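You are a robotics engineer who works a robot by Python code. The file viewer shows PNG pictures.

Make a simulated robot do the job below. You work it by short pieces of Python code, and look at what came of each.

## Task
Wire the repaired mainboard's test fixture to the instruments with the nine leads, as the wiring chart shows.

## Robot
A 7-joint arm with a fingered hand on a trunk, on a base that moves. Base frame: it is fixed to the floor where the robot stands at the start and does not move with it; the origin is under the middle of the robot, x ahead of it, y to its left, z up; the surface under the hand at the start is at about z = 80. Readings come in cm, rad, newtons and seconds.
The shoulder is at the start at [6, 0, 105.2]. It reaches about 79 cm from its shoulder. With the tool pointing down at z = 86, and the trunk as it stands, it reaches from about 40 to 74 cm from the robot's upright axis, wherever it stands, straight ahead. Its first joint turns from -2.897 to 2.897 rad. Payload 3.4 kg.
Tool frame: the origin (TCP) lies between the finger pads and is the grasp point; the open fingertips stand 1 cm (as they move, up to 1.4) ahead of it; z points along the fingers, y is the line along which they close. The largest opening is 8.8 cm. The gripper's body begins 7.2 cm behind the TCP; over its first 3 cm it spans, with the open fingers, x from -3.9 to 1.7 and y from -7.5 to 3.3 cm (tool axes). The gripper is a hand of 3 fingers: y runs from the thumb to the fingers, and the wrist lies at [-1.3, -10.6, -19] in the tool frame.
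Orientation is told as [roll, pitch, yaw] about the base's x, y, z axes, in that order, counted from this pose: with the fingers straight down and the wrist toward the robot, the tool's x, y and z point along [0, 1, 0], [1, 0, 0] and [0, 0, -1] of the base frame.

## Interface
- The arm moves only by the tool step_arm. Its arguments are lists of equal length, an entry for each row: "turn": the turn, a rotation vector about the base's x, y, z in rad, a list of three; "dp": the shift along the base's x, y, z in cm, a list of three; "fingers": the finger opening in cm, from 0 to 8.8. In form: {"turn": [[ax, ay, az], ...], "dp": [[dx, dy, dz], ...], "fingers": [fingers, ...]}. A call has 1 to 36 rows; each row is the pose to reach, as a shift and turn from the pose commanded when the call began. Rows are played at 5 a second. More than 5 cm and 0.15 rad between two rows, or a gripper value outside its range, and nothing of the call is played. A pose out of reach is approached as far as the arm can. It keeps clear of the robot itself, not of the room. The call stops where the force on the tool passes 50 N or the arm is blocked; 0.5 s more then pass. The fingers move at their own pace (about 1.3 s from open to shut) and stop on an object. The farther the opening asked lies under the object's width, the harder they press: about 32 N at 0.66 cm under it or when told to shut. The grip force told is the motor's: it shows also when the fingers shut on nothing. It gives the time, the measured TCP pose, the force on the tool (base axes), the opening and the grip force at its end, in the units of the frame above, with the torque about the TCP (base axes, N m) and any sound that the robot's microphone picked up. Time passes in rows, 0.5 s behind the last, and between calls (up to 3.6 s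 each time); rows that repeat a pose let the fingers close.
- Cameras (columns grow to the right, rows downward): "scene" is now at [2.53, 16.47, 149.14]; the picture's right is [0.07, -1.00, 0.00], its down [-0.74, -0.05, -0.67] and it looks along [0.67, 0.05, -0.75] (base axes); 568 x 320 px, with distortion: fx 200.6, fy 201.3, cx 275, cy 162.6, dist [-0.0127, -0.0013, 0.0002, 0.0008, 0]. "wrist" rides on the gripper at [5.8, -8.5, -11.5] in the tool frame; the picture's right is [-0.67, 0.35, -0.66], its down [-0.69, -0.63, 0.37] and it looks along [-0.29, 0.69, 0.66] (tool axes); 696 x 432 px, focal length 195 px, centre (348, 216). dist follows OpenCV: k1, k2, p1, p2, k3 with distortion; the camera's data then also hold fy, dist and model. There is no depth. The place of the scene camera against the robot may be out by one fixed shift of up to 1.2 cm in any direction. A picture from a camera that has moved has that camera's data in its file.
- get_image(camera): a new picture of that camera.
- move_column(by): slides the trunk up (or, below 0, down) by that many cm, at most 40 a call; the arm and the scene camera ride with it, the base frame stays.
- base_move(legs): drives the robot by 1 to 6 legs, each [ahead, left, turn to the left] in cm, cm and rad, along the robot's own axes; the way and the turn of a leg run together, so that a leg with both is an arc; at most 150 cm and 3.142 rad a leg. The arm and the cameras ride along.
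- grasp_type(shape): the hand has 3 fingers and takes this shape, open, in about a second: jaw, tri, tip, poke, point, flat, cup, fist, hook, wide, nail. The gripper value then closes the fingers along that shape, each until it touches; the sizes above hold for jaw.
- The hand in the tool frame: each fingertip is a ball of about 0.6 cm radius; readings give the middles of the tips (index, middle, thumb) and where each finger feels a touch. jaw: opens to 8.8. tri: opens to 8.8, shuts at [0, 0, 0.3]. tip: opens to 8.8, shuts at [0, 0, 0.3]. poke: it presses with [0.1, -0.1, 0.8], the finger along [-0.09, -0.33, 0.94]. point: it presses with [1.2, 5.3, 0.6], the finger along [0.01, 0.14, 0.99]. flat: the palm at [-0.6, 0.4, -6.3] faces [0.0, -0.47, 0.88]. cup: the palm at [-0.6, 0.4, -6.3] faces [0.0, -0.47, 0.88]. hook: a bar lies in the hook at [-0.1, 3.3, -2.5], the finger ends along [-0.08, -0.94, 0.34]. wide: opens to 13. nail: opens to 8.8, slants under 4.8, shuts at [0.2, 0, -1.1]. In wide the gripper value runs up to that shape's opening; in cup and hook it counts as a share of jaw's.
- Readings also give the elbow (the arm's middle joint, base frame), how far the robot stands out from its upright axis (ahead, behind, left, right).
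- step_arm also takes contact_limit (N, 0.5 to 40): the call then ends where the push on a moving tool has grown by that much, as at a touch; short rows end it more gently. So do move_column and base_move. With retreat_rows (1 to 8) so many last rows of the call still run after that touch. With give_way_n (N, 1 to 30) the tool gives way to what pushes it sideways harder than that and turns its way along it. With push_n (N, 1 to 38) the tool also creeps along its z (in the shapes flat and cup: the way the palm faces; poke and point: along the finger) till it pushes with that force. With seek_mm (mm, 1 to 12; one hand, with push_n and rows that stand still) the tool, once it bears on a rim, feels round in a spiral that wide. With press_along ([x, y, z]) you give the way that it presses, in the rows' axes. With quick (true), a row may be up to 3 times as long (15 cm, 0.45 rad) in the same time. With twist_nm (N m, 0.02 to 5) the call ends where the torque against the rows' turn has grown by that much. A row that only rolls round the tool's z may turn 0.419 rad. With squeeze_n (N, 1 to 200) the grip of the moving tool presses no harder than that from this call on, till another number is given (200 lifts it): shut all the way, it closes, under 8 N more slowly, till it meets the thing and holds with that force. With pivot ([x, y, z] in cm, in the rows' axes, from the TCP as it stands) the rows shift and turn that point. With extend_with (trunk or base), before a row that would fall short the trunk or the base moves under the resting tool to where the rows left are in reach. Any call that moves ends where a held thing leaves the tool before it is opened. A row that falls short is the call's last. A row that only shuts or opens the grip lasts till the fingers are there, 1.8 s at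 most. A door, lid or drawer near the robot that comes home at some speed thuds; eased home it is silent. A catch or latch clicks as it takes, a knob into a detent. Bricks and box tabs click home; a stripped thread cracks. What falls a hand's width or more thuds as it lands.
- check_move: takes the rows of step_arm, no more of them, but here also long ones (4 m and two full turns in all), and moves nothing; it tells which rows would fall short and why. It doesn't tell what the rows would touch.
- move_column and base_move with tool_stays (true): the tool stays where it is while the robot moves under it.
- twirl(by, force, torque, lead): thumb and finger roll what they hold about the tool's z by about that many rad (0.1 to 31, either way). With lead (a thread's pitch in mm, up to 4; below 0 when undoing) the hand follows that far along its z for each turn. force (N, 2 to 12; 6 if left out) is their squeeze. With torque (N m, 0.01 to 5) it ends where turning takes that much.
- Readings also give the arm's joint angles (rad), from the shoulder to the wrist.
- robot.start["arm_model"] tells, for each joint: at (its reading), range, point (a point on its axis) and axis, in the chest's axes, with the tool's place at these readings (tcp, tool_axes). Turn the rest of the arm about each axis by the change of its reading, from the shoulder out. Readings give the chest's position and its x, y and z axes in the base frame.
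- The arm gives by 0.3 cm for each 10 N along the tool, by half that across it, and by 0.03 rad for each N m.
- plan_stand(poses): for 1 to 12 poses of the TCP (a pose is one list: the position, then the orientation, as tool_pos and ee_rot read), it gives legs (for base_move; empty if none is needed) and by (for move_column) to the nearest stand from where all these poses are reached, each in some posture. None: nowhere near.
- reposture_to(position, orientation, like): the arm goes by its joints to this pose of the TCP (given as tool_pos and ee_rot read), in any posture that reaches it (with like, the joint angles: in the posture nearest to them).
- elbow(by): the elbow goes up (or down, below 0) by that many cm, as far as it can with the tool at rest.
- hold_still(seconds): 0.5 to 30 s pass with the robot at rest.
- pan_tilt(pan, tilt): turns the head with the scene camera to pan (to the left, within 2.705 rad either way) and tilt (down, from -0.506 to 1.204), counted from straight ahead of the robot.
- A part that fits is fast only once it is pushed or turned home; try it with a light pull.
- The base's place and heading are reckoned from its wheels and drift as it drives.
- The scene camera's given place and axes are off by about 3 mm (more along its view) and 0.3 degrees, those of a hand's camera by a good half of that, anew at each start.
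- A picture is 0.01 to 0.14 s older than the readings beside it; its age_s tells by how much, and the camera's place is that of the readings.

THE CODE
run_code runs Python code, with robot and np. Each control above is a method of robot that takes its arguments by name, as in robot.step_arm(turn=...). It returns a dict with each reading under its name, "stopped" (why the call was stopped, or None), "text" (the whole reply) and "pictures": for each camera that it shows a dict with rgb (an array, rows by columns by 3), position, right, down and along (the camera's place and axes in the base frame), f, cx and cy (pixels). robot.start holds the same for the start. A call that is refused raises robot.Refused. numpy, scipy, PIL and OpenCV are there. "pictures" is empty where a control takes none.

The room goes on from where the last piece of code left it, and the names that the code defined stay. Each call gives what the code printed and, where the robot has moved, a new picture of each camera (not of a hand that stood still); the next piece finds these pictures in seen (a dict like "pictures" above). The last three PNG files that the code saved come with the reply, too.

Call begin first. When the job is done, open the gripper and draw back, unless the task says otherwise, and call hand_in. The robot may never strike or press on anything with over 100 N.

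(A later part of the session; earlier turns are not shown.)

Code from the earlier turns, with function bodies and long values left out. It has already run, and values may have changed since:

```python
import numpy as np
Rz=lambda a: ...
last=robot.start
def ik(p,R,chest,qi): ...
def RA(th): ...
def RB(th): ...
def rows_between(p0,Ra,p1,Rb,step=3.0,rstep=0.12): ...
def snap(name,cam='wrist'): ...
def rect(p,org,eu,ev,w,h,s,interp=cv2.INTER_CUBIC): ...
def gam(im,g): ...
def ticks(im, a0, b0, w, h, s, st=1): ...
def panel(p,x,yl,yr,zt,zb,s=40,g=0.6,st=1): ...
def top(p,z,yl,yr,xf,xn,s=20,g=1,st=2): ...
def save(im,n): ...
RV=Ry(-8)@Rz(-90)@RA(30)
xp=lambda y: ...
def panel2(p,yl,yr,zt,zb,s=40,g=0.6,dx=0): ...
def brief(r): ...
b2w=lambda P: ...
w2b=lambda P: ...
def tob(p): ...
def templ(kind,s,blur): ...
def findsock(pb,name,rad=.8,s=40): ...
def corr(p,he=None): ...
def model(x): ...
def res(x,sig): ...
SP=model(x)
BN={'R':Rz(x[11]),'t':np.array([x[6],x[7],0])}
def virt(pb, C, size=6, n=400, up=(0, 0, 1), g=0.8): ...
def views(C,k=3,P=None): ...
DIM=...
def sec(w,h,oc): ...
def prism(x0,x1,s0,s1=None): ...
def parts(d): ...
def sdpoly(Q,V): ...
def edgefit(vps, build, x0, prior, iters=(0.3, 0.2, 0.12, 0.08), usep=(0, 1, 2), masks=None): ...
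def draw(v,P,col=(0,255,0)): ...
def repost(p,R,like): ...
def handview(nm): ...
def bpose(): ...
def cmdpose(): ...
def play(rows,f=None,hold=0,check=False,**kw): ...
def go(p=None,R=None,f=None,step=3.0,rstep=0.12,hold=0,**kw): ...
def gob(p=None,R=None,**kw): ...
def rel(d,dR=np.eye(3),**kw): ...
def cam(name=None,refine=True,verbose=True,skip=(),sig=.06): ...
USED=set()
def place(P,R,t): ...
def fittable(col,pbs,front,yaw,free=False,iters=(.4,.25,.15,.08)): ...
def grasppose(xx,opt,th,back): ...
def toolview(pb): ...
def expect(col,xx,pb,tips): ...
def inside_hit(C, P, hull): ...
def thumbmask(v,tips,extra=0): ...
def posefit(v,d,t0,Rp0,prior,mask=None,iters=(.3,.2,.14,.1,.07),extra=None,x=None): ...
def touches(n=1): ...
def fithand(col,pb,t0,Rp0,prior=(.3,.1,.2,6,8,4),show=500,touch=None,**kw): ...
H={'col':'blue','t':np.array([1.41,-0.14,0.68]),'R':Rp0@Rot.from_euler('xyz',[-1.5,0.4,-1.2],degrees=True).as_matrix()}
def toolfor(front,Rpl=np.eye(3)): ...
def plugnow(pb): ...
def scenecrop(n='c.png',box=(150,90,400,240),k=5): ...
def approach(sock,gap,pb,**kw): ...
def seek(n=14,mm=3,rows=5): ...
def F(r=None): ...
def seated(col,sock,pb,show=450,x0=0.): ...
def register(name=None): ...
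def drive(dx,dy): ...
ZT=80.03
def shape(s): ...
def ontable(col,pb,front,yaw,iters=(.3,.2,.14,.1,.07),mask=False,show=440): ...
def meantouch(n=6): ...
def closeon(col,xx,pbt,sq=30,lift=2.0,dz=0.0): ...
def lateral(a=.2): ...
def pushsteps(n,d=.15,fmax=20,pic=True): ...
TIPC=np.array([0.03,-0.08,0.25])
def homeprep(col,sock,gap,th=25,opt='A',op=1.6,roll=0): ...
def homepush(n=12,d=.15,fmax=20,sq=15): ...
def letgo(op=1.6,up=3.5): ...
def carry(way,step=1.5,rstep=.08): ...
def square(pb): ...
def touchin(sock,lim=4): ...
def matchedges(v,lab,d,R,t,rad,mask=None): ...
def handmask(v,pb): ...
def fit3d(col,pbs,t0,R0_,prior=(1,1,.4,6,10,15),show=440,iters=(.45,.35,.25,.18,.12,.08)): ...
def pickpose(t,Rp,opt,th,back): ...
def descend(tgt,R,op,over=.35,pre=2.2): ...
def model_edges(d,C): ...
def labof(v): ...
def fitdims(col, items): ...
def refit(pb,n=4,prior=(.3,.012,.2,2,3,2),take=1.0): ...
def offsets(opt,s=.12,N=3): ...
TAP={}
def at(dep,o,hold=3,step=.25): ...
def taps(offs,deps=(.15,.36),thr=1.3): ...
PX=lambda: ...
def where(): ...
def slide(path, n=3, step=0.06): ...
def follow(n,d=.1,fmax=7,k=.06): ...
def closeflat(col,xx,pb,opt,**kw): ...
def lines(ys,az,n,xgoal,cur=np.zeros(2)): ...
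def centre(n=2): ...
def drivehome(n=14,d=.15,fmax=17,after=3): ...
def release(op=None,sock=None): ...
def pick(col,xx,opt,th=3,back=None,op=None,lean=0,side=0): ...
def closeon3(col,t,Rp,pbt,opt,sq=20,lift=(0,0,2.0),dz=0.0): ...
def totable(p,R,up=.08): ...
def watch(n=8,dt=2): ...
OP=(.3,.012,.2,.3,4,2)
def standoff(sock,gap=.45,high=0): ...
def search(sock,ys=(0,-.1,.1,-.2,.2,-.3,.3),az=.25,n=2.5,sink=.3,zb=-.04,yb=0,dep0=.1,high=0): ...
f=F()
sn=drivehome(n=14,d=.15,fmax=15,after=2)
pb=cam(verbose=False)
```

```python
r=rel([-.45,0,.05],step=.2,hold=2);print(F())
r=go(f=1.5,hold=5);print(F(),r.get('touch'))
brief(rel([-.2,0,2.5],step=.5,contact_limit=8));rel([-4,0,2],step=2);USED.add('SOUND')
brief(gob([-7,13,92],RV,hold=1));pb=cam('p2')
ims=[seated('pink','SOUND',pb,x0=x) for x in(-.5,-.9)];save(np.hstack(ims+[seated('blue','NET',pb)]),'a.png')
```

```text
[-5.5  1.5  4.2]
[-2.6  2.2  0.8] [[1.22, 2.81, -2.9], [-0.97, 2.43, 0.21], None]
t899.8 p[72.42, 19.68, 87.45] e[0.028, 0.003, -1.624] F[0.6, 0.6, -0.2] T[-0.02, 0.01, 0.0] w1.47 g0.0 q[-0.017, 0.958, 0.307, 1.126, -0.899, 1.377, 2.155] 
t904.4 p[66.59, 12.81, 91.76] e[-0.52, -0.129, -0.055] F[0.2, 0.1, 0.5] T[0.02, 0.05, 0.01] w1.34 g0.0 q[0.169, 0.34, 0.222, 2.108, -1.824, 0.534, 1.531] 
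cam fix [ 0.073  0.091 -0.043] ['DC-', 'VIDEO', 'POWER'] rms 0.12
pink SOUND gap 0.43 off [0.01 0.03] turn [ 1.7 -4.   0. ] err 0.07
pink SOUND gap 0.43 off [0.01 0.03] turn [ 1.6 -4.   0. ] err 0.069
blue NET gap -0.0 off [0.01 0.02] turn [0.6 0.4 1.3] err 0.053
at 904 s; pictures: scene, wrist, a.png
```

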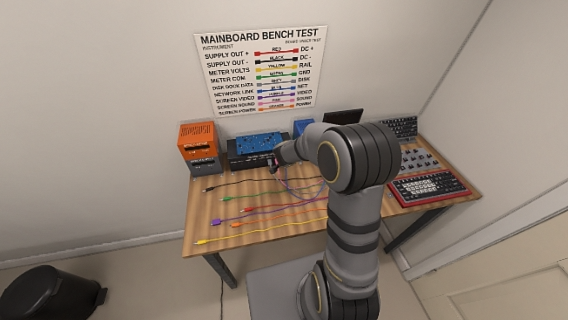

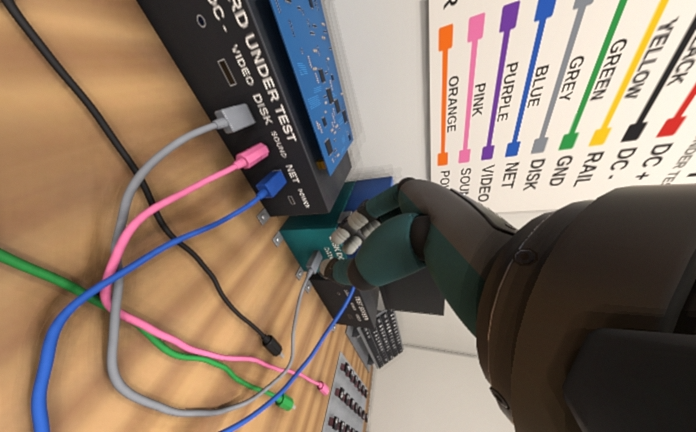

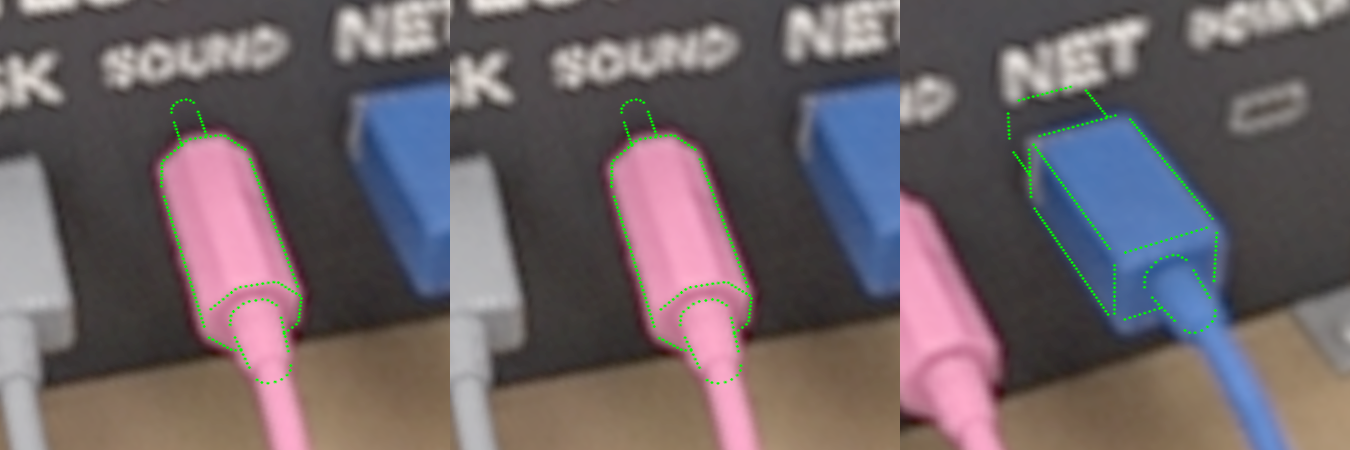

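```python
def homepush(n=14,d=.15,fmax=19,sq=15,after=3):
    r=rel([0,0,0],f=0,hold=6,squeeze_n=sq);print('pinched',r['gripper_width'],r.get('touch'),F())
    tot=0;k=None
    for i in range(n):
        r=rel([d,0,0],hold=2);tot+=d;print(i,'F',F(),r.get('heard',''),end='; ')
        if 'heard' in r and k is None:k=i
        if -F()[0]>fmax or r['stopped'] or (k is not None and i>=k+after):break
    print();back=min(tot,max(0,-F()[0])*.06);rel([-back,0,0],step=.3);print('relaxed',F());return k is not None
pb=homeprep('pink','SOUND',.43,op=1.3);print(homepush());letgo(1.3)
pb=homeprep('blue','NET',.05,op=1.3);print(homepush(fmax=14));letgo(1.3)
brief(gob([-7,13,92],RV,hold=1));pb=cam('p3')
save(np.hstack([seated('grey','DISK',pb),seated('pink','SOUND',pb),seated('blue','NET',pb)]),'a.png');scenecrop(box=(140,100,390,250))
```

```text
t907.9 p[68.77, 20.23, 89.68] e[-0.432, 0.009, 1.516] F[0.8, -0.6, 0.5] T[0.02, -0.01, 0.0] w1.34 g0.0 q[0.843, 0.728, 0.766, 1.712, -2.751, -0.665, 0.901] 
cam fix [-0.096  0.09  -0.047] ['POWER'] rms 0.02
t915.2 p[69.94, 19.68, 84.65] e[-0.435, 0.001, 1.514] F[-0.1, 0.0, -0.1] T[-0.04, -0.01, 0.03] w1.16 g0.1 q[0.656, 0.81, 0.525, 1.646, -2.52, -0.653, 0.67] 
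cam fix [-0.176  0.172 -0.048] ['POWER'] rms 0.02
tips at [-3.811 20.403 84.5  ] want [-3.83  20.4   84.551]
pinched 0.0 [[0.11, 0.25, 0.29], None, [-0.09, -0.28, 0.23]] [-0.7 -0.3  0.1]
0 F [-2.1 -0.6  0. ] ; 1 F [-5.1 -0.5 -0. ] ; 2 F [-7.3 -0.4  0.1] ; 3 F [-8.2 -0.4  0.6] ; 4 F [-9.4  0.1 -0.2] ; 5 F [-11.7  -0.8   0. ] ; 6 F [-13.7   0.2   0.3] ; 7 F [-16.6  -0.3   0. ] ; 8 F [-18.9   0.2  -0.1] ; 9 F [-21.3   0.    0.1] ; 
relaxed [ 1.2 -0.  -0.2]
False
t929.8 p[68.97, 19.74, 88.15] e[-0.434, 0.004, 1.513] F[-0.3, 0.3, 1.2] T[0.0, 0.02, 0.03] w1.39 g0.0 q[0.632, 0.679, 0.476, 1.695, -2.452, -0.723, 0.679] 
t931.6 p[68.23, 17.06, 89.76] e[-0.434, -0.008, 1.507] F[-0.9, 0.0, 0.6] T[0.0, -0.01, -0.02] w1.39 g0.1 q[0.709, 0.649, 0.49, 1.688, -2.477, -0.794, 0.679] 
cam fix [0.005 0.046 0.033] ['POWER'] rms 0.02
t936.1 p[69.92, 16.65, 84.89] e[-0.434, -0.006, 1.508] F[-0.1, 0.4, -1.0] T[0.02, 0.01, 0.01] w1.39 g0.0 q[0.663, 0.812, 0.452, 1.595, -2.478, -0.74, 0.618] 
cam fix [-0.144  0.191  0.042] ['POWER'] rms 0.03
tips at [-3.547 17.282 84.706] want [-3.45  17.4   84.551]
pinched 0.0 [[0.06, 0.31, 0.59], None, [0.12, -0.29, 0.46]] [-0.4  0.1  0.9]
0 F [-3.1  0.5  0.8] ; 1 F [-6.   0.3  0.4] ; 2 F [-7.3 -0.2  1.1] ; 3 F [-9.7  0.4  1.6] ; 4 F [-11.3   0.9   2.1] ; 5 F [-13.4   0.5   2.4] ; 6 F [-16.3   0.7   2.6] ; 
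relaxed [0.3 2.3 2.1]
False
t948.7 p[69.0, 16.57, 88.29] e[-0.436, -0.006, 1.507] F[0.6, -0.6, 0.4] T[-0.01, 0.02, 0.0] w1.46 g0.0 q[0.672, 0.696, 0.442, 1.651, -2.454, -0.792, 0.644] 
t953.1 p[66.2, 12.9, 92.18] e[-0.528, -0.14, -0.06] F[-0.1, -0.3, 0.2] T[-0.03, -0.03, 0.01] w1.46 g0.0 q[-0.829, 0.454, -0.862, 2.131, 1.367, -0.227, -1.395] 
cam fix [0.083 0.279 0.038] ['DC-', 'VIDEO', 'POWER'] rms 0.07
grey DISK gap 0.03 off [0.02 0.04] turn [-0.7 -4.4 -1.1] err 0.095
pink SOUND gap 0.31 off [0.   0.03] turn [ 1.5 -2.1  0.4] err 0.075
blue NET gap 0.02 off [0.02 0.03] turn [ 0.5 -4.1  1.9] err 0.071
at 953 s; pictures: scene, wrist, a.png, c.png
```

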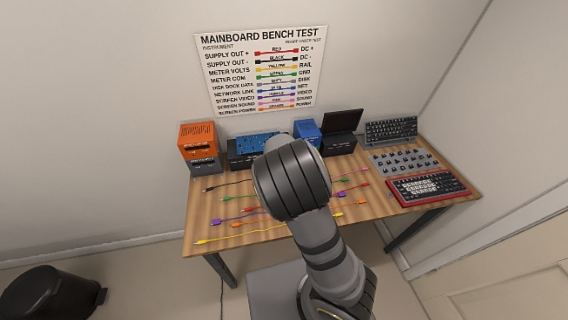

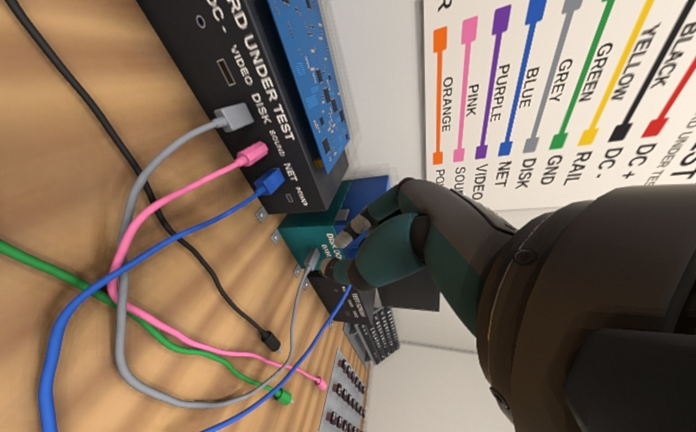

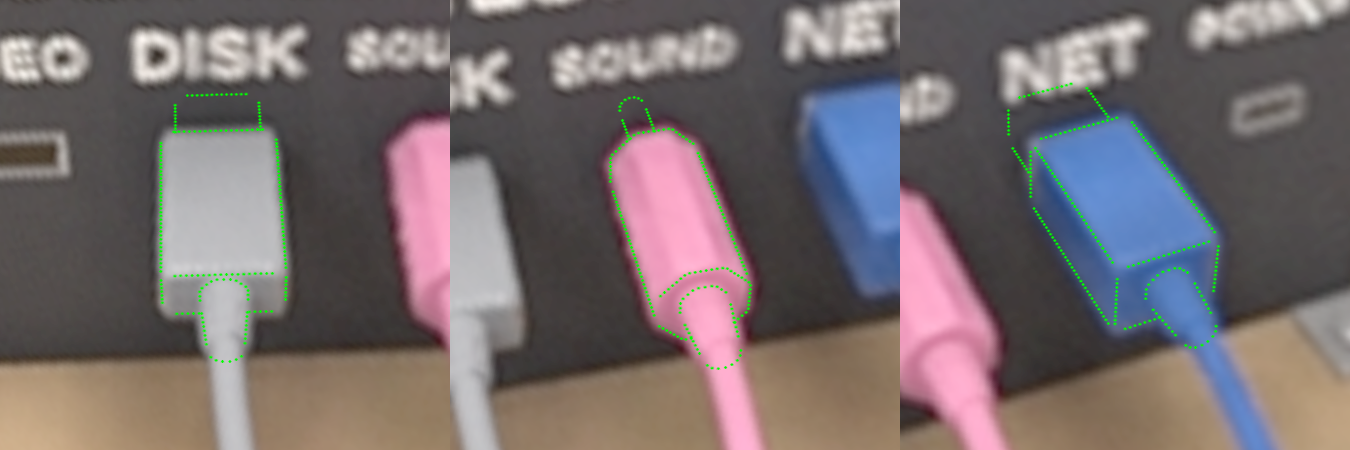

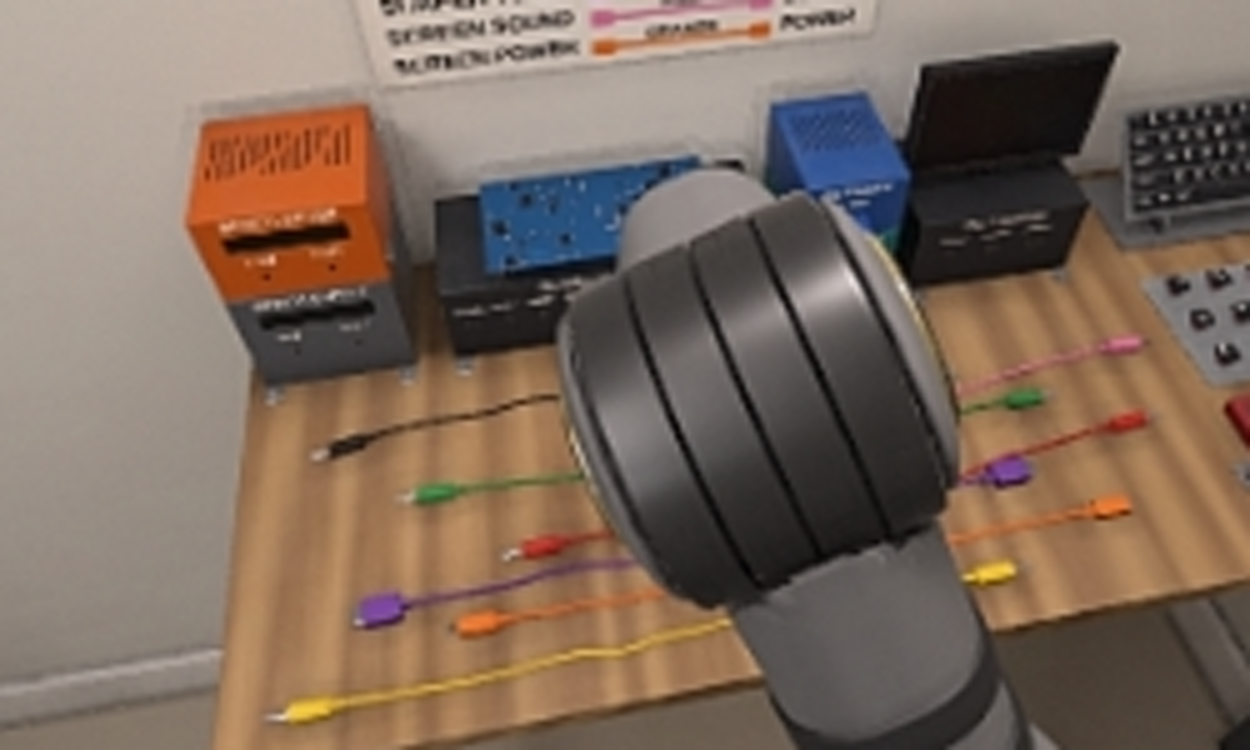

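```python
pb=homeprep('pink','SOUND',.31,op=1.3,th=30)
r=rel([0,0,0],f=0,hold=6,squeeze_n=20);print('pinched',r['gripper_width'],r.get('touch'),F())
def pstep(d):
    r=rel(d,hold=2);print(np.round(d,2),'F',F(),'T',r['ft_torque'],r.get('touch'),r.get('heard',''));return 'heard' in r
for i in range(9):
    h=pstep([.15,0,0])
    if h or -F()[0]>14:break
pb=cam(verbose=False);save(virt(pb,SP['SOUND']+[-2,0,0],8,700,g=.6)[0],'a.png')
if not h:
    for d in([0,0,.2],[0,0,-.4],[0,.2,.2],[0,-.4,0],[0,.2,0]):
        if pstep(d):break
```

```text
t956.5 p[68.21, 20.15, 89.82] e[-0.528, 0.001, 1.514] F[-0.4, 0.1, 0.9] T[0.02, -0.01, 0.0] w1.46 g0.2 q[0.562, 0.557, 0.361, 1.817, -2.203, -0.721, 0.445] 
cam fix [0.008 0.055 0.027] ['POWER'] rms 0.01
t961.2 p[69.85, 19.66, 84.62] e[-0.528, 0.001, 1.513] F[0.0, 0.2, 0.0] T[0.02, 0.02, -0.01] w1.46 g0.0 q[0.562, 0.744, 0.374, 1.724, -2.203, -0.651, 0.365] 
cam fix [-0.1    0.131 -0.037] ['POWER'] rms 0.02
tips at [-3.789 20.334 84.51 ] want [-3.71  20.4   84.551]
pinched 0.24 [[0.04, 0.23, -0.41], None, [0.1, -0.15, -0.49]] [-0.6 -0.1 -1.7]
[0.15 0.   0.  ] F [-4.8 -0.5 -6.1] T [-0.02, -0.04, -0.02] [[0.11, 0.26, -0.54], None, [0.07, -0.09, -0.51]] 
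[0.15 0.   0.  ] F [-7.2 -0.4 -6.1] T [0.0, -0.04, 0.05] None 
[0.15 0.   0.  ] F [-10.    0.   -6.2] T [-0.02, -0.07, 0.03] [[0.09, 0.21, -0.26], None, None] 
[0.15 0.   0.  ] F [-12.7   0.1  -8.6] T [0.02, -0.09, 0.06] [[0.15, 0.19, -0.14], None, None] 
[0.15 0.   0.  ] F [-13.3   0.1  -7.7] T [-0.03, -0.1, 0.04] [[0.13, 0.21, -0.19], None, [0.31, -0.11, -0.41]] 
[0.15 0.   0.  ] F [-15.1  -0.7  -8. ] T [0.01, -0.1, 0.1] [[0.13, 0.19, -0.27], None, [0.42, -0.09, -0.38]] 
[0.  0.  0.2] F [-16.1   0.2  -9.5] T [-0.03, -0.11, 0.04] [[0.14, 0.15, -0.21], None, [0.44, -0.18, -0.39]] 
[ 0.   0.  -0.4] F [-14.   -0.7  -5.3] T [0.0, -0.1, 0.07] [[0.08, 0.1, -0.14], None, None] 
[0.  0.2 0.2] F [-14.6  -1.8  -6.9] T [-0.04, -0.1, 0.08] [[0.05, 0.15, -0.16], None, [0.43, -0.07, -0.48]] 
[ 0.  -0.4  0. ] F [-13.2   1.9  -9.6] T [-0.04, -0.1, 0.07] [[0.08, 0.3, -0.13], None, [0.38, 0.0, -0.43]] 
[0.  0.2 0. ] F [-14.4   0.   -9.5] T [0.01, -0.09, 0.11] [[0.09, 0.24, -0.18], None, [0.38, -0.15, -0.51]]
at 971 s; pictures: scene, wrist, a.png
```

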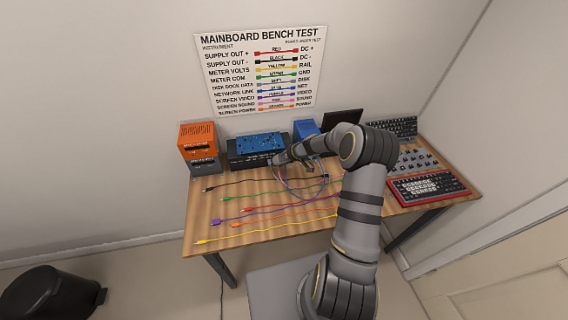

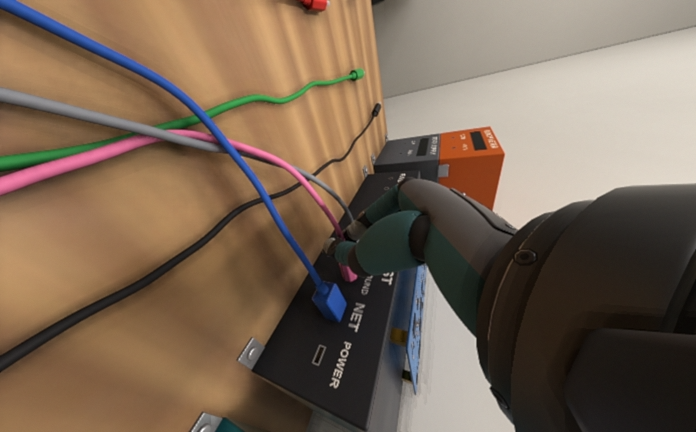

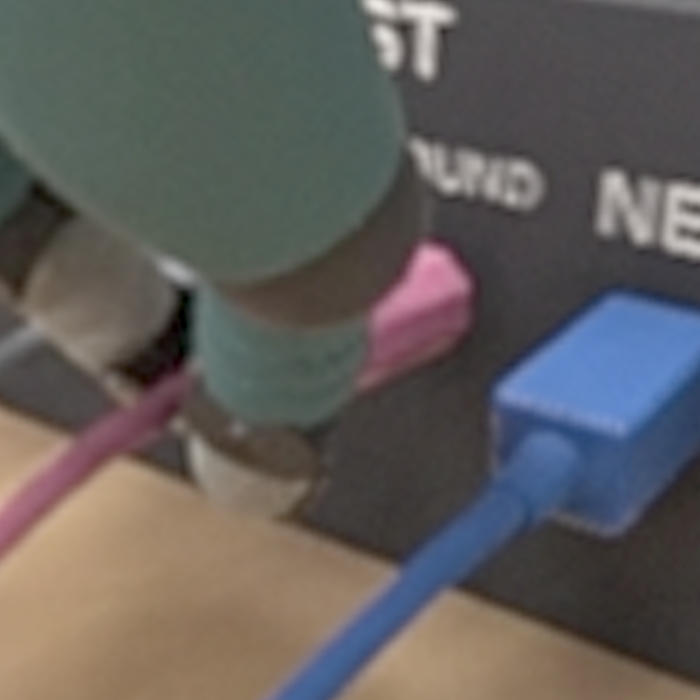

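```python
rel([-.7,0,-.1],step=.3,hold=2);print(F())
letgo(1.3)
brief(gob([-7,13.4,92],RV))
pb=cam('v1');im=seated('pink','SOUND',pb);save(im,'a.png')
print(DIM, TIPC)
```

```text
[-1.7 -0.1 -4.4]
t976.2 p[69.2, 19.7, 88.06] e[-0.527, 0.0, 1.512] F[0.7, 0.9, 0.2] T[0.01, 0.01, 0.01] w1.39 g0.1 q[0.552, 0.632, 0.351, 1.765, -2.204, -0.705, 0.422] 
t980.4 p[66.39, 13.11, 92.36] e[-0.522, -0.135, -0.067] F[-0.3, -0.2, 0.2] T[0.0, 0.01, -0.01] w1.39 g0.2 q[-0.639, 0.386, -0.642, 2.114, 1.435, -0.316, -1.525] 
cam fix [-0.025  0.062  0.094] ['DC-', 'VIDEO', 'POWER'] rms 0.1
pink SOUND gap 0.34 off [-0.01  0.03] turn [ 1.2 -2.   0.3] err 0.061
{'grey': {'L': 2.74, 'w': 1.6, 'h': 0.8, 'oct': 0, 'nl': 0.92, 'nw': 1.2, 'nh': 0.45}, 'blue': {'L': 2.78, 'w': 1.5, 'h': 1.19, 'oct': 0, 'nl': 1.14, 'nw': 1.17, 'nh': 0.8}, 'purple': {'L': 2.78, 'w': 1.9, 'h': 1.0, 'oct': 0, 'nl': 0.9, 'nw': 1.4, 'nh': 0.45}, 'orange': {'L': 2.78, 'w': 1.2, 'h': 0.7, 'oct': 0, 'nl': 0.65, 'nw': 0.83, 'nh': 0.25}, 'pink': {'L': 2.78, 'w': 1.2, 'h': 1.2, 'oct': 1, 'nl': 1.3, 'nw': 0.35, 'nh': 0.35}, 'red': {'L': 2.78, 'w': 1.2, 'h': 1.2, 'oct': 1, 'nl': 1.6, 'nw': 0.4, 'nh': 0.4}, 'black': {'L': 2.78, 'w': 1.2, 'h': 1.2, 'oct': 1, 'nl': 1.6, 'nw': 0.4, 'nh': 0.4}, 'green': {'L': 2.78, 'w': 1.2, 'h': 1.2, 'oct': 1, 'nl': 1.6, 'nw': 0.4, 'nh': 0.4}, 'yellow': {'L': 2.78, 'w': 1.2, 'h': 1.2, 'oct': 1, 'nl': 1.6, 'nw': 0.4, 'nh': 0.4}} [ 0.03 -0.08  0.25]
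at 980 s; pictures: scene, wrist, a.png
```

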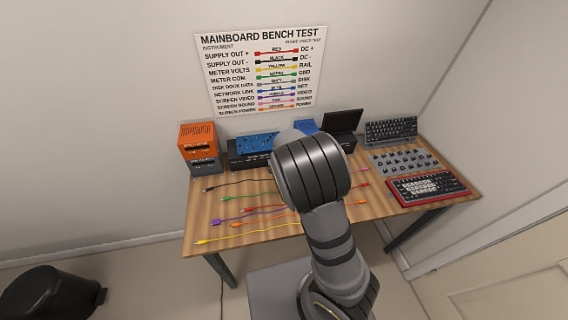

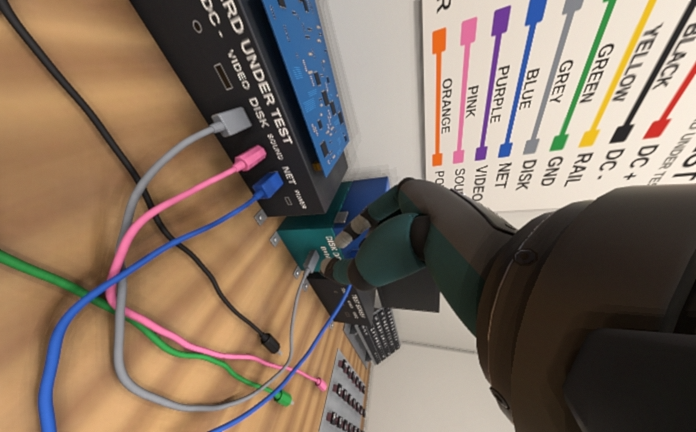

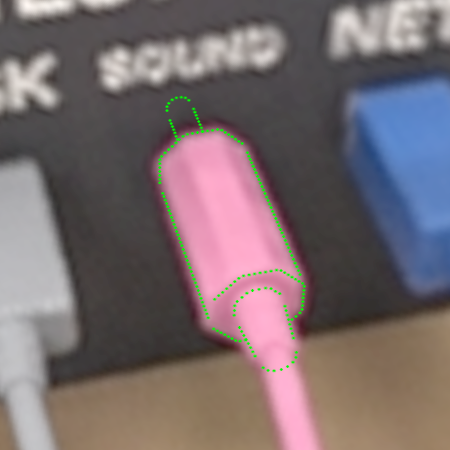

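```python
robot.step_arm(turn=[[0,0,0]],dp=[[0,0,0]],fingers=[1.3],squeeze_n=200)
pb=homeprep('pink','SOUND',0.34,th=25,op=1.3)
r=rel([0,0,0],f=0.6,hold=5,squeeze_n=200);print(r['gripper_width'],r['gripper_force'],r.get('touch'),F(),r['fingertips'])
pb=cam('hp');print('tips',[ (pb['tp']+pb['tR']@t).round(2) for t in pb['tips']])
save(virt(pb,SP['SOUND']+[-2.5,0,0],8,600)[0],'a.png')
```

```text
t984.1 p[68.54, 19.97, 90.15] e[-0.439, 0.002, 1.504] F[0.2, 0.3, 0.5] T[0.03, -0.01, -0.02] w1.39 g0.1 q[1.201, 1.307, 1.452, 1.728, -0.827, 0.789, -1.417] 
cam fix [-0.157  0.152 -0.036] ['POWER'] rms 0.02
t988.8 p[70.04, 19.7, 84.58] e[-0.44, 0.002, 1.504] F[0.5, 0.0, 0.6] T[0.03, -0.01, 0.0] w1.39 g0.1 q[1.126, 1.405, 1.346, 1.644, -0.869, 0.724, -1.489] 
cam fix [0.011 0.058 0.04 ] ['POWER'] rms 0.01
tips at [-3.518 20.369 84.315] want [-3.74  20.4   84.551]
0.53 2.3 [[0.03, 0.22, 0.05], None, [-0.21, -0.26, 0.06]] [-0.6  0.1 -0. ] [[0.06, 0.64, 0.36], [-0.69, -0.18, -4.93], [0.12, -0.81, 0.21]]
cam fix [0.009 0.055 0.036] ['POWER'] rms 0.01
tips [array([-3.54, 21.08, 84.19]), array([-5.12, 20.29, 89.3 ]), array([-3.67, 19.63, 84.3 ])]
at 991 s; pictures: scene, wrist, a.png
```

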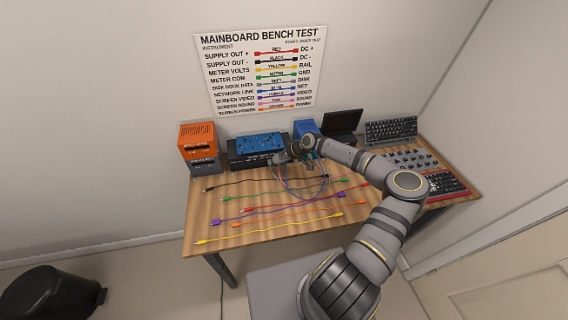

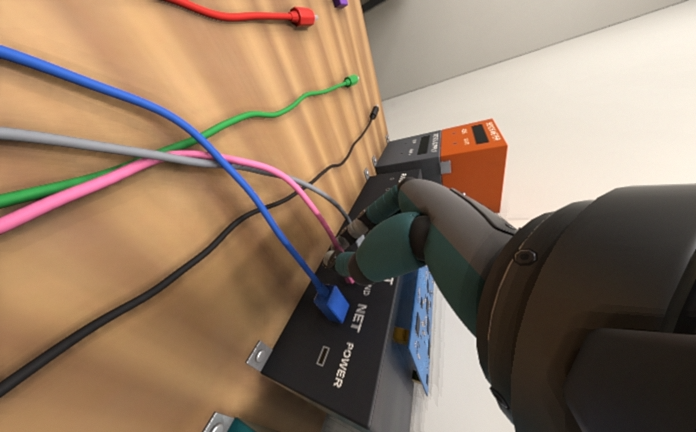

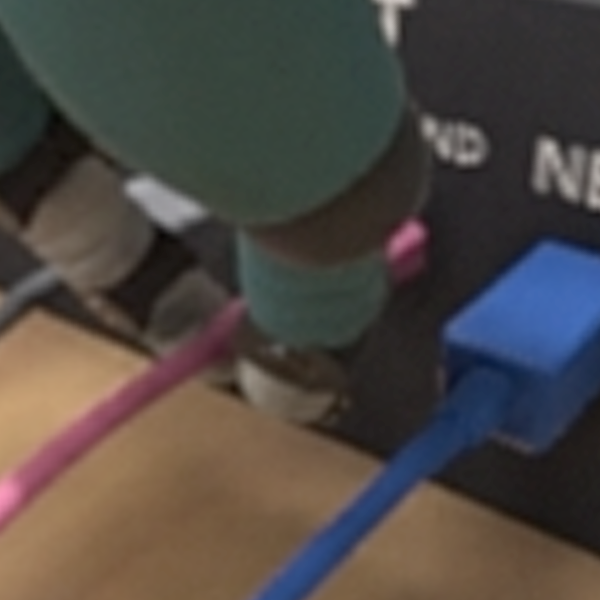

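```python
r=rel([-.2,.04,.3],step=.2,hold=4);print(r['gripper_width'],r['gripper_force'],r.get('touch'),F())
pb=cam('hp');print('tips',[ (pb['tp']+pb['tR']@t).round(2) for t in pb['tips']])
def fork(n=16,d=.12,fmax=26,after=3):
    tot=0;k=None
    for i in range(n):
        r=rel([d,0,0],hold=2);tot+=d;print(i,'F',F(),'w',r['gripper_width'],'g',r['gripper_force'],r.get('touch'),r.get('heard',''))
        if 'heard' in r and k is None:k=i
        if -F()[0]>fmax or r['stopped'] or (k is not None and i>=k+after) or np.hypot(*F()[1:])>9:break
    pb=cam('hp');print('tips',[ (pb['tp']+pb['tR']@t).round(2) for t in pb['tips'][[0,2]]])
    back=min(tot,max(0,-F()[0])*.06);rel([-back,0,0],step=.3);print('relaxed',F());return k is not None
fork()
```

```text
0.53 0.5 [[0.06, 0.18, 0.31], None, [-0.19, -0.36, 0.18]] [ 0.   0.1 -1. ]
cam fix [-0.026  0.153  0.047] ['POWER'] rms 0.02
tips [array([-3.72, 21.3 , 84.52]), array([-4.91, 20.2 , 88.82]), array([-3.67, 19.63, 84.67])]
0 F [-0.3 -0.2 -0.6] w 0.48 g 0.5 [[0.02, 0.35, 0.26], None, [-0.11, -0.32, 0.24]] 
1 F [-1.7 -0.6 -1. ] w 0.48 g 0.6 [[-0.06, 0.39, 0.4], None, [-0.19, -0.46, 0.31]] 
2 F [-2.4 -0.1 -0.8] w 0.49 g 0.3 [[-0.31, 0.42, 0.4], None, [-0.23, -0.49, 0.23]] 
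3 F [-4.4  0.1 -0.5] w 0.49 g 0.4 [[-0.28, 0.51, 0.4], None, [-0.2, -0.5, 0.28]] 
4 F [-6.4 -0.1 -0.9] w 0.49 g 0.4 [[-0.15, 0.52, 0.53], None, [-0.09, -0.57, 0.43]] 
5 F [-8.5  0.4 -0.8] w 0.54 g 0.6 [[-0.16, 0.47, 0.45], None, [-0.11, -0.64, 0.45]] 
6 F [-10.9   1.   -1.4] w 0.54 g 0.8 [[-0.07, 0.47, 0.47], None, [-0.1, -0.67, 0.4]] 
7 F [-13.    1.2  -0.8] w 0.55 g 1.4 [[-0.15, 0.62, 0.48], None, [-0.09, -0.7, 0.41]] 
8 F [-12.5   1.   -1.9] w 0.55 g 0.5 [[-0.14, 0.57, 0.51], None, [-0.11, -0.65, 0.43]] 
9 F [-10.3   0.8  -0.8] w 0.55 g 0.7 [[-0.07, 0.59, 0.46], None, [-0.14, -0.61, 0.46]] snap
10 F [-12.3   0.9  -0.8] w 0.55 g 0.8 [[-0.08, 0.66, 0.54], None, [-0.07, -0.74, 0.41]] 
11 F [-11.    0.7  -0.4] w 0.54 g 0.8 [[0.09, 0.55, 0.41], None, [0.18, -0.69, 0.36]] 
12 F [-9.   0.6 -0.3] w 0.55 g 0.4 [[-0.06, 0.49, 0.29], None, [0.22, -0.65, 0.43]] 
cam fix [-0.08   0.193  0.028] ['POWER'] rms 0.02
tips [array([-2.45, 21.54, 84.59]), array([-2.99, 19.53, 84.64])]
relaxed [-1.9  1.5  0.1]
at 1003 s; pictures: scene, wrist
```

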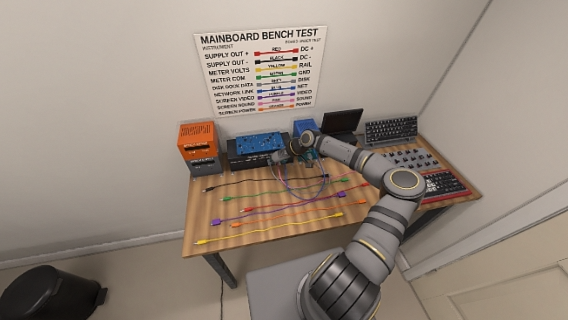

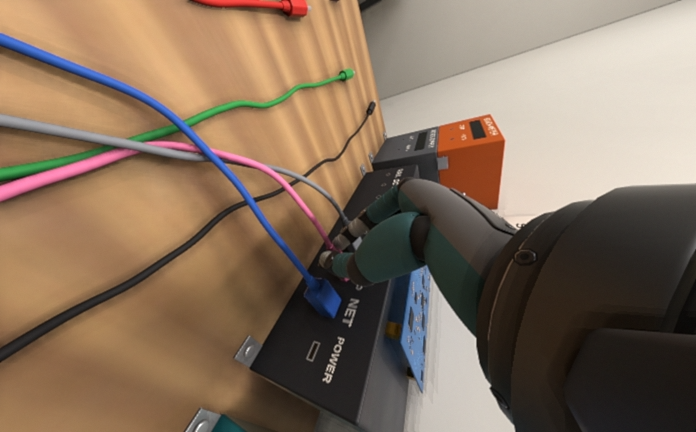

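```python
letgo(1.7)
brief(gob([-7,13.4,92],RV))
pb=cam('v1');im=seated('pink','SOUND',pb);save(im,'a.png')
seated('blue','NET',pb);seated('grey','DISK',pb)
gob([-14,20,100],Rz(-90)@RA(15));pb=cam('ov',refine=False)
save(top(pb,80.5,60,-25,2,-34,12),'b.png')
```

```text
t1006.7 p[69.72, 19.69, 88.36] e[-0.439, 0.001, 1.504] F[1.0, 0.0, 0.0] T[0.02, -0.01, 0.03] w1.91 g0.0 q[1.152, 1.346, 1.415, 1.663, -0.84, 0.782, -1.449] 
t1011.1 p[66.36, 13.03, 92.13] e[-0.528, -0.137, -0.055] F[-0.8, 1.0, 0.0] T[-0.02, -0.01, -0.02] w1.91 g0.1 q[-0.737, 0.415, -0.752, 2.128, 1.381, -0.271, -1.449] 
cam fix [-0.016  0.216 -0.003] ['DC-', 'VIDEO', 'POWER'] rms 0.07
pink SOUND gap -0.06 off [-0.02  0.03] turn [ 0.9 -2.8  1.7] err 0.072
blue NET gap 0.03 off [0.02 0.03] turn [ 0.6 -3.8  1.9] err 0.076
grey DISK gap 0.02 off [0.06 0.02] turn [ 4.9 -2.7 -2. ] err 0.07
at 1013 s; pictures: scene, wrist, a.png, b.png
```

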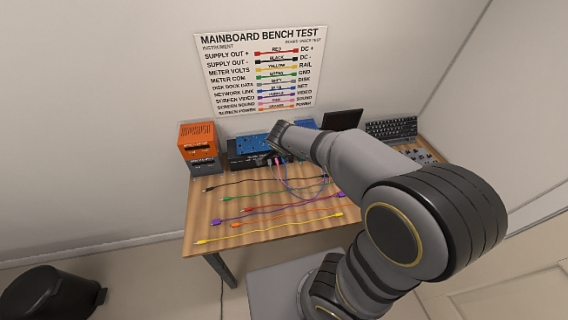

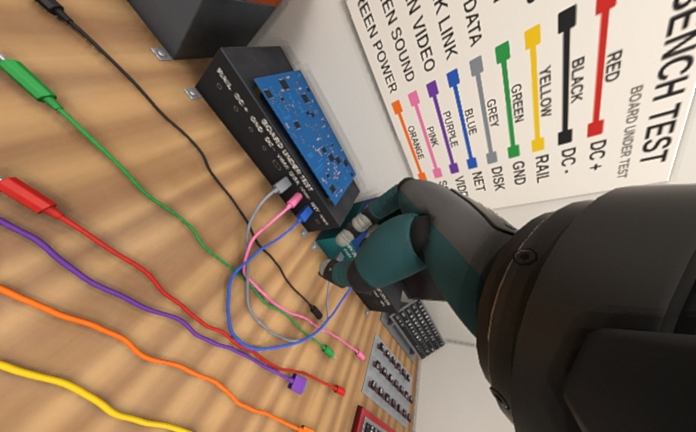

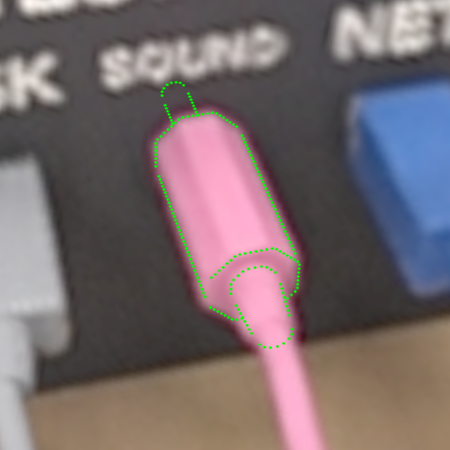

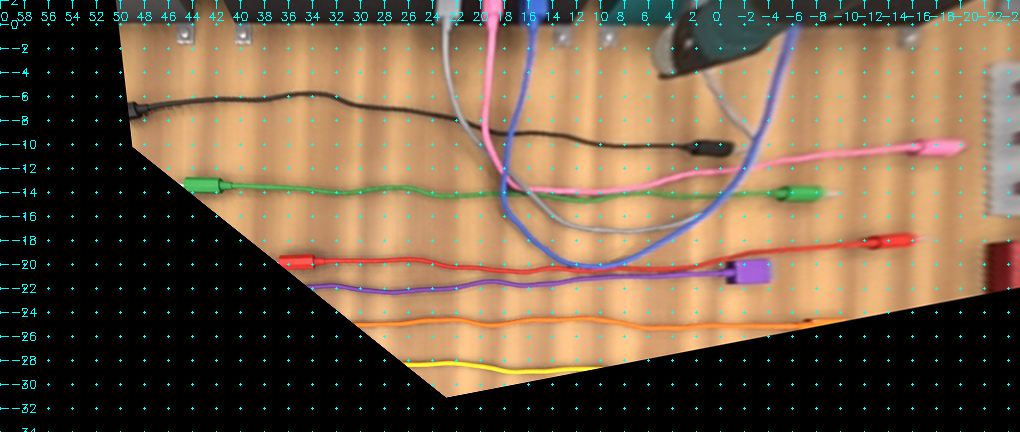

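```python
shape('jaw');go(f=2.0,hold=3)
drive(-1.5,11)
brief(gob([-10,36,90],Rz(-90)@RA(15)))
go(hold=3);pb=register('r');pb=cam('r')
save(top(pb,80.6,60,25,2,-30,24),'b.png')
```

```text
base [12.77, 32.74, -0.01] None [50.4, 26.8, 26.8, 26.6]
t1018.8 p[64.32, 35.8, 89.92] e[-0.262, 0.003, -0.057] F[-0.7, 0.4, 0.2] T[0.0, -0.01, -0.03] w1.99 g0.2 q[-0.723, 0.403, -0.553, 2.026, 2.389, -0.269, -2.238] 
cam fix [-0.069  0.001 -0.103] ['RAIL', 'DC+', 'VOLTS'] rms 0.02
rot [-0.011 -0.014 -0.005]
BN [72.512 -0.702  0.   ] -3.484010412951456
cam fix [-0.005  0.002 -0.097] ['RAIL', 'DC+', 'VOLTS'] rms 0.02
at 1020 s; pictures: scene, wrist, b.png
```

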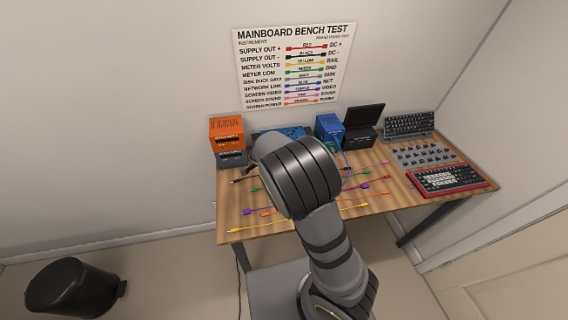

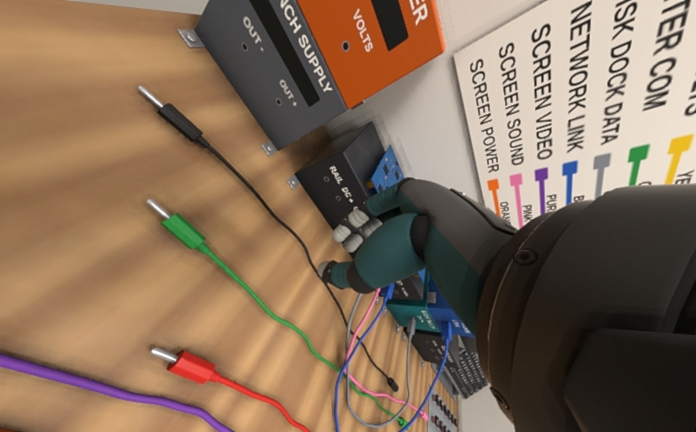

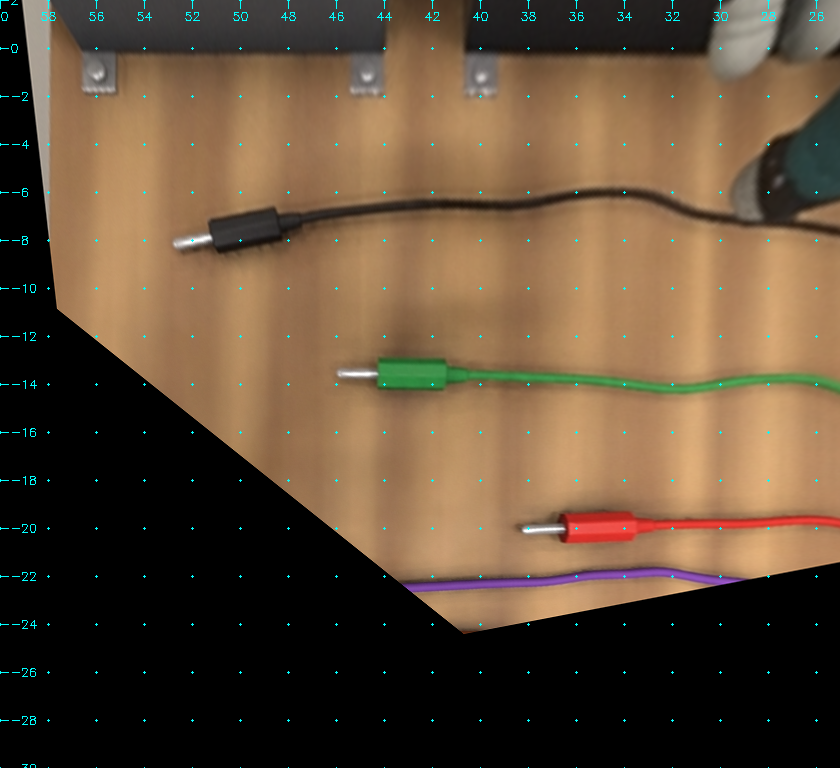

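```python
xx,im=ontable('black',pb,[-7.85,51.2],100);
xg,img=ontable('green',pb,[-13.55,44.2],90);xr,imr=ontable('red',pb,[-20,36.5],90)
save(np.hstack([im,img,imr]),'a.png')
pb2,x2,im0=pick('black',xx,'B',th=5,back=1.4,op=2.0)
print([(pb2['tp']+pb2['tR']@t).round(2) for t in pb2['tips']],F(),last.get('touch'))
save(im0,'b.png')
```

```text
black on table [ -7.9   51.08  80.03 101.6 ] err 0.073
green on table [-13.57  44.26  80.03  88.69] err 0.029
red on table [-20.01  36.56  80.03  91.92] err 0.027
t1021.8 p[68.0, 49.23, 86.01] e[0.086, 0.001, 0.143] F[0.4, 0.0, -1.2] T[-0.04, 0.02, -0.02] w1.99 g0.0 q[-0.23, 0.59, 0.105, 1.803, 2.515, -0.126, -2.372] 
cam fix [-0.079 -0.078  0.   ] ['OUT-', 'COM', 'VOLTS'] rms 0.13
STOPPED: stopped in row 12: the force on the tool changed by as much as was asked; the commanded pose now lies on the row's line, as far along as the tool got []
t1028.0 p[67.92, 49.39, 81.01] e[0.086, 0.0, 0.143] F[0.5, 0.9, 2.7] T[0.01, -0.04, -0.01] w2.0 g0.0 q[-0.387, 0.723, -0.073, 1.778, 2.484, 0.009, -2.264] STOP: stopped in row 12: the force on the tool changed by as much as was asked; the commanded pose now lies on the row's line, as far along as the tool got
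    touch : [None, [-1.34, 1.38, 1.06], None]
    stopped in row 12 : the force on the tool changed by as much as was asked; the commanded pose now lies on the row's line, as far along as the tool got
cam fix [ 0.03  -0.002 -0.015] ['OUT-', 'COM', 'VOLTS'] rms 0.09
tool [-7.691 49.784 81.087] aim [-7.613 49.68  81.129]
black on table [-7.95 51.02 80.03 99.88] err 0.094
[array([-6.34, 50.61, 80.78]), array([-5.92, 49.22, 80.73]), array([-9.4 , 49.53, 80.81])] [0.4 0.9 2.7] [None, [-1.34, 1.38, 1.06], None]
at 1028 s; pictures: scene, wrist, a.png, b.png
```

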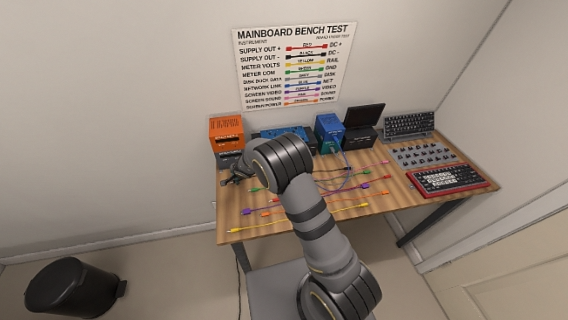

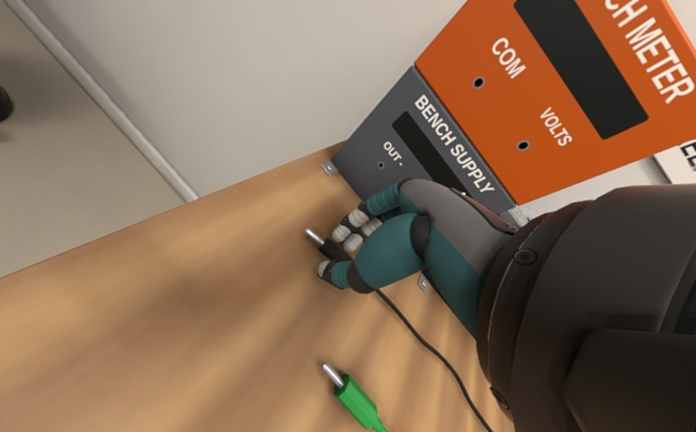

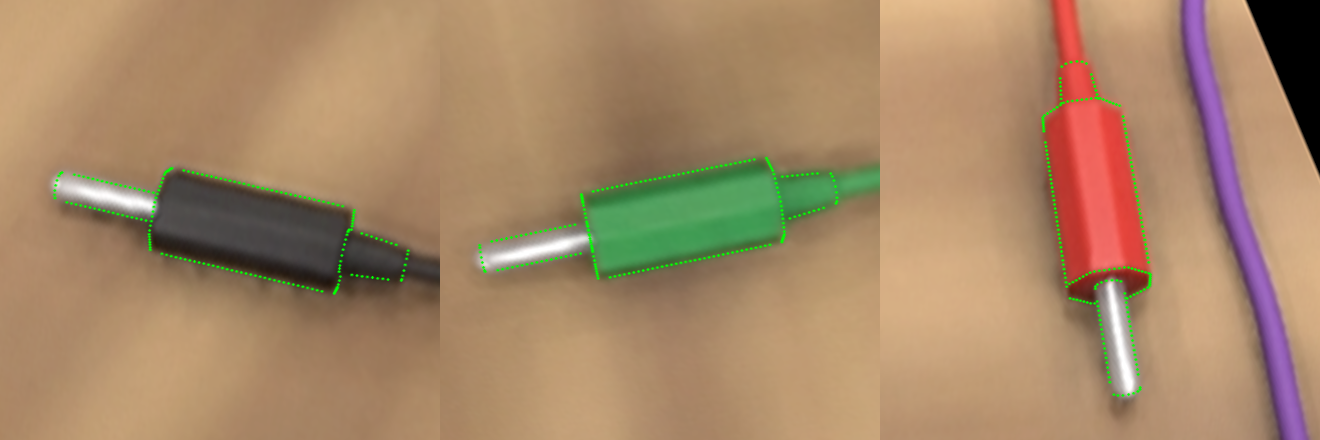

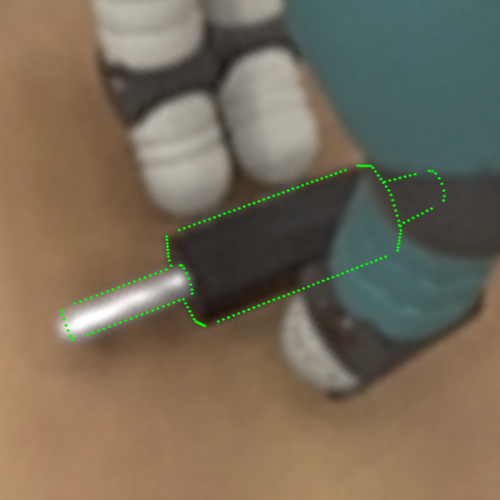

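```python
def closeoct(col,xx,pb,opt,f=.6,press=0.0):
    r=rel([0,0,-press],f=f,hold=6,squeeze_n=200);brief(r)
    pb1=cam(verbose=False);print('tips',[(pb1['tp']+pb1['tR']@t).round(2).tolist() for t in pb1['tips']])
    r=rel([0,0,2.0],step=.5,hold=1);brief(r)
    H.update(col=col,t=pb1['tR'].T@(np.r_[xx[:2],ZT+DIM[col]['h']/2]-pb1['tp']),R=pb1['tR'].T@Rz(xx[3]),opt=opt);print('expected',H['t'].round(2))
    return refit(None,3,prior=OP)
im=closeoct('black',x2,pb2,'B');save(im,'a.png');print(H['t'],last['gripper_force'])
```

```text
t1030.3 p[67.98, 49.5, 81.17] e[0.088, 0.001, 0.143] F[-0.3, 0.2, -0.8] T[0.0, 0.0, -0.01] w0.95 g16.8 q[-0.38, 0.723, -0.066, 1.775, 2.482, 0.003, -2.264] 
    mean force : [0.13, 0.17, 0.93]
    touch : [[0.59, 0.67, 0.31], [-0.98, 0.71, 0.28], [0.04, -0.64, 0.3]]
tips [[-6.74, 50.47, 80.83], [-6.36, 49.11, 80.64], [-8.55, 49.73, 80.93]]
t1031.6 p[67.9, 49.35, 83.03] e[0.088, 0.001, 0.143] F[-0.4, 0.7, 0.1] T[0.01, 0.01, 0.02] w1.01 g18.4 q[-0.319, 0.665, 0.005, 1.789, 2.454, -0.049, -2.271] 
    touch : [[0.4, 0.67, 0.23], [-0.82, 0.69, 0.38], [0.0, -0.59, 0.23]]
expected [ 1.2  -0.1   0.56]
touch [[0.41, 0.72, 0.31], [-0.91, 0.72, 0.32], [-0.02, -0.59, 0.19]] w 1.01
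in hand: shift [-0.03 -0.   -0.04] roll,pitch,yaw [ 0.  -0.7 -0.4] front [1.16 0.07 0.59] err 0.083
[1.164 0.066 0.593] 18.5
at 1033 s; pictures: scene, wrist, a.png
```

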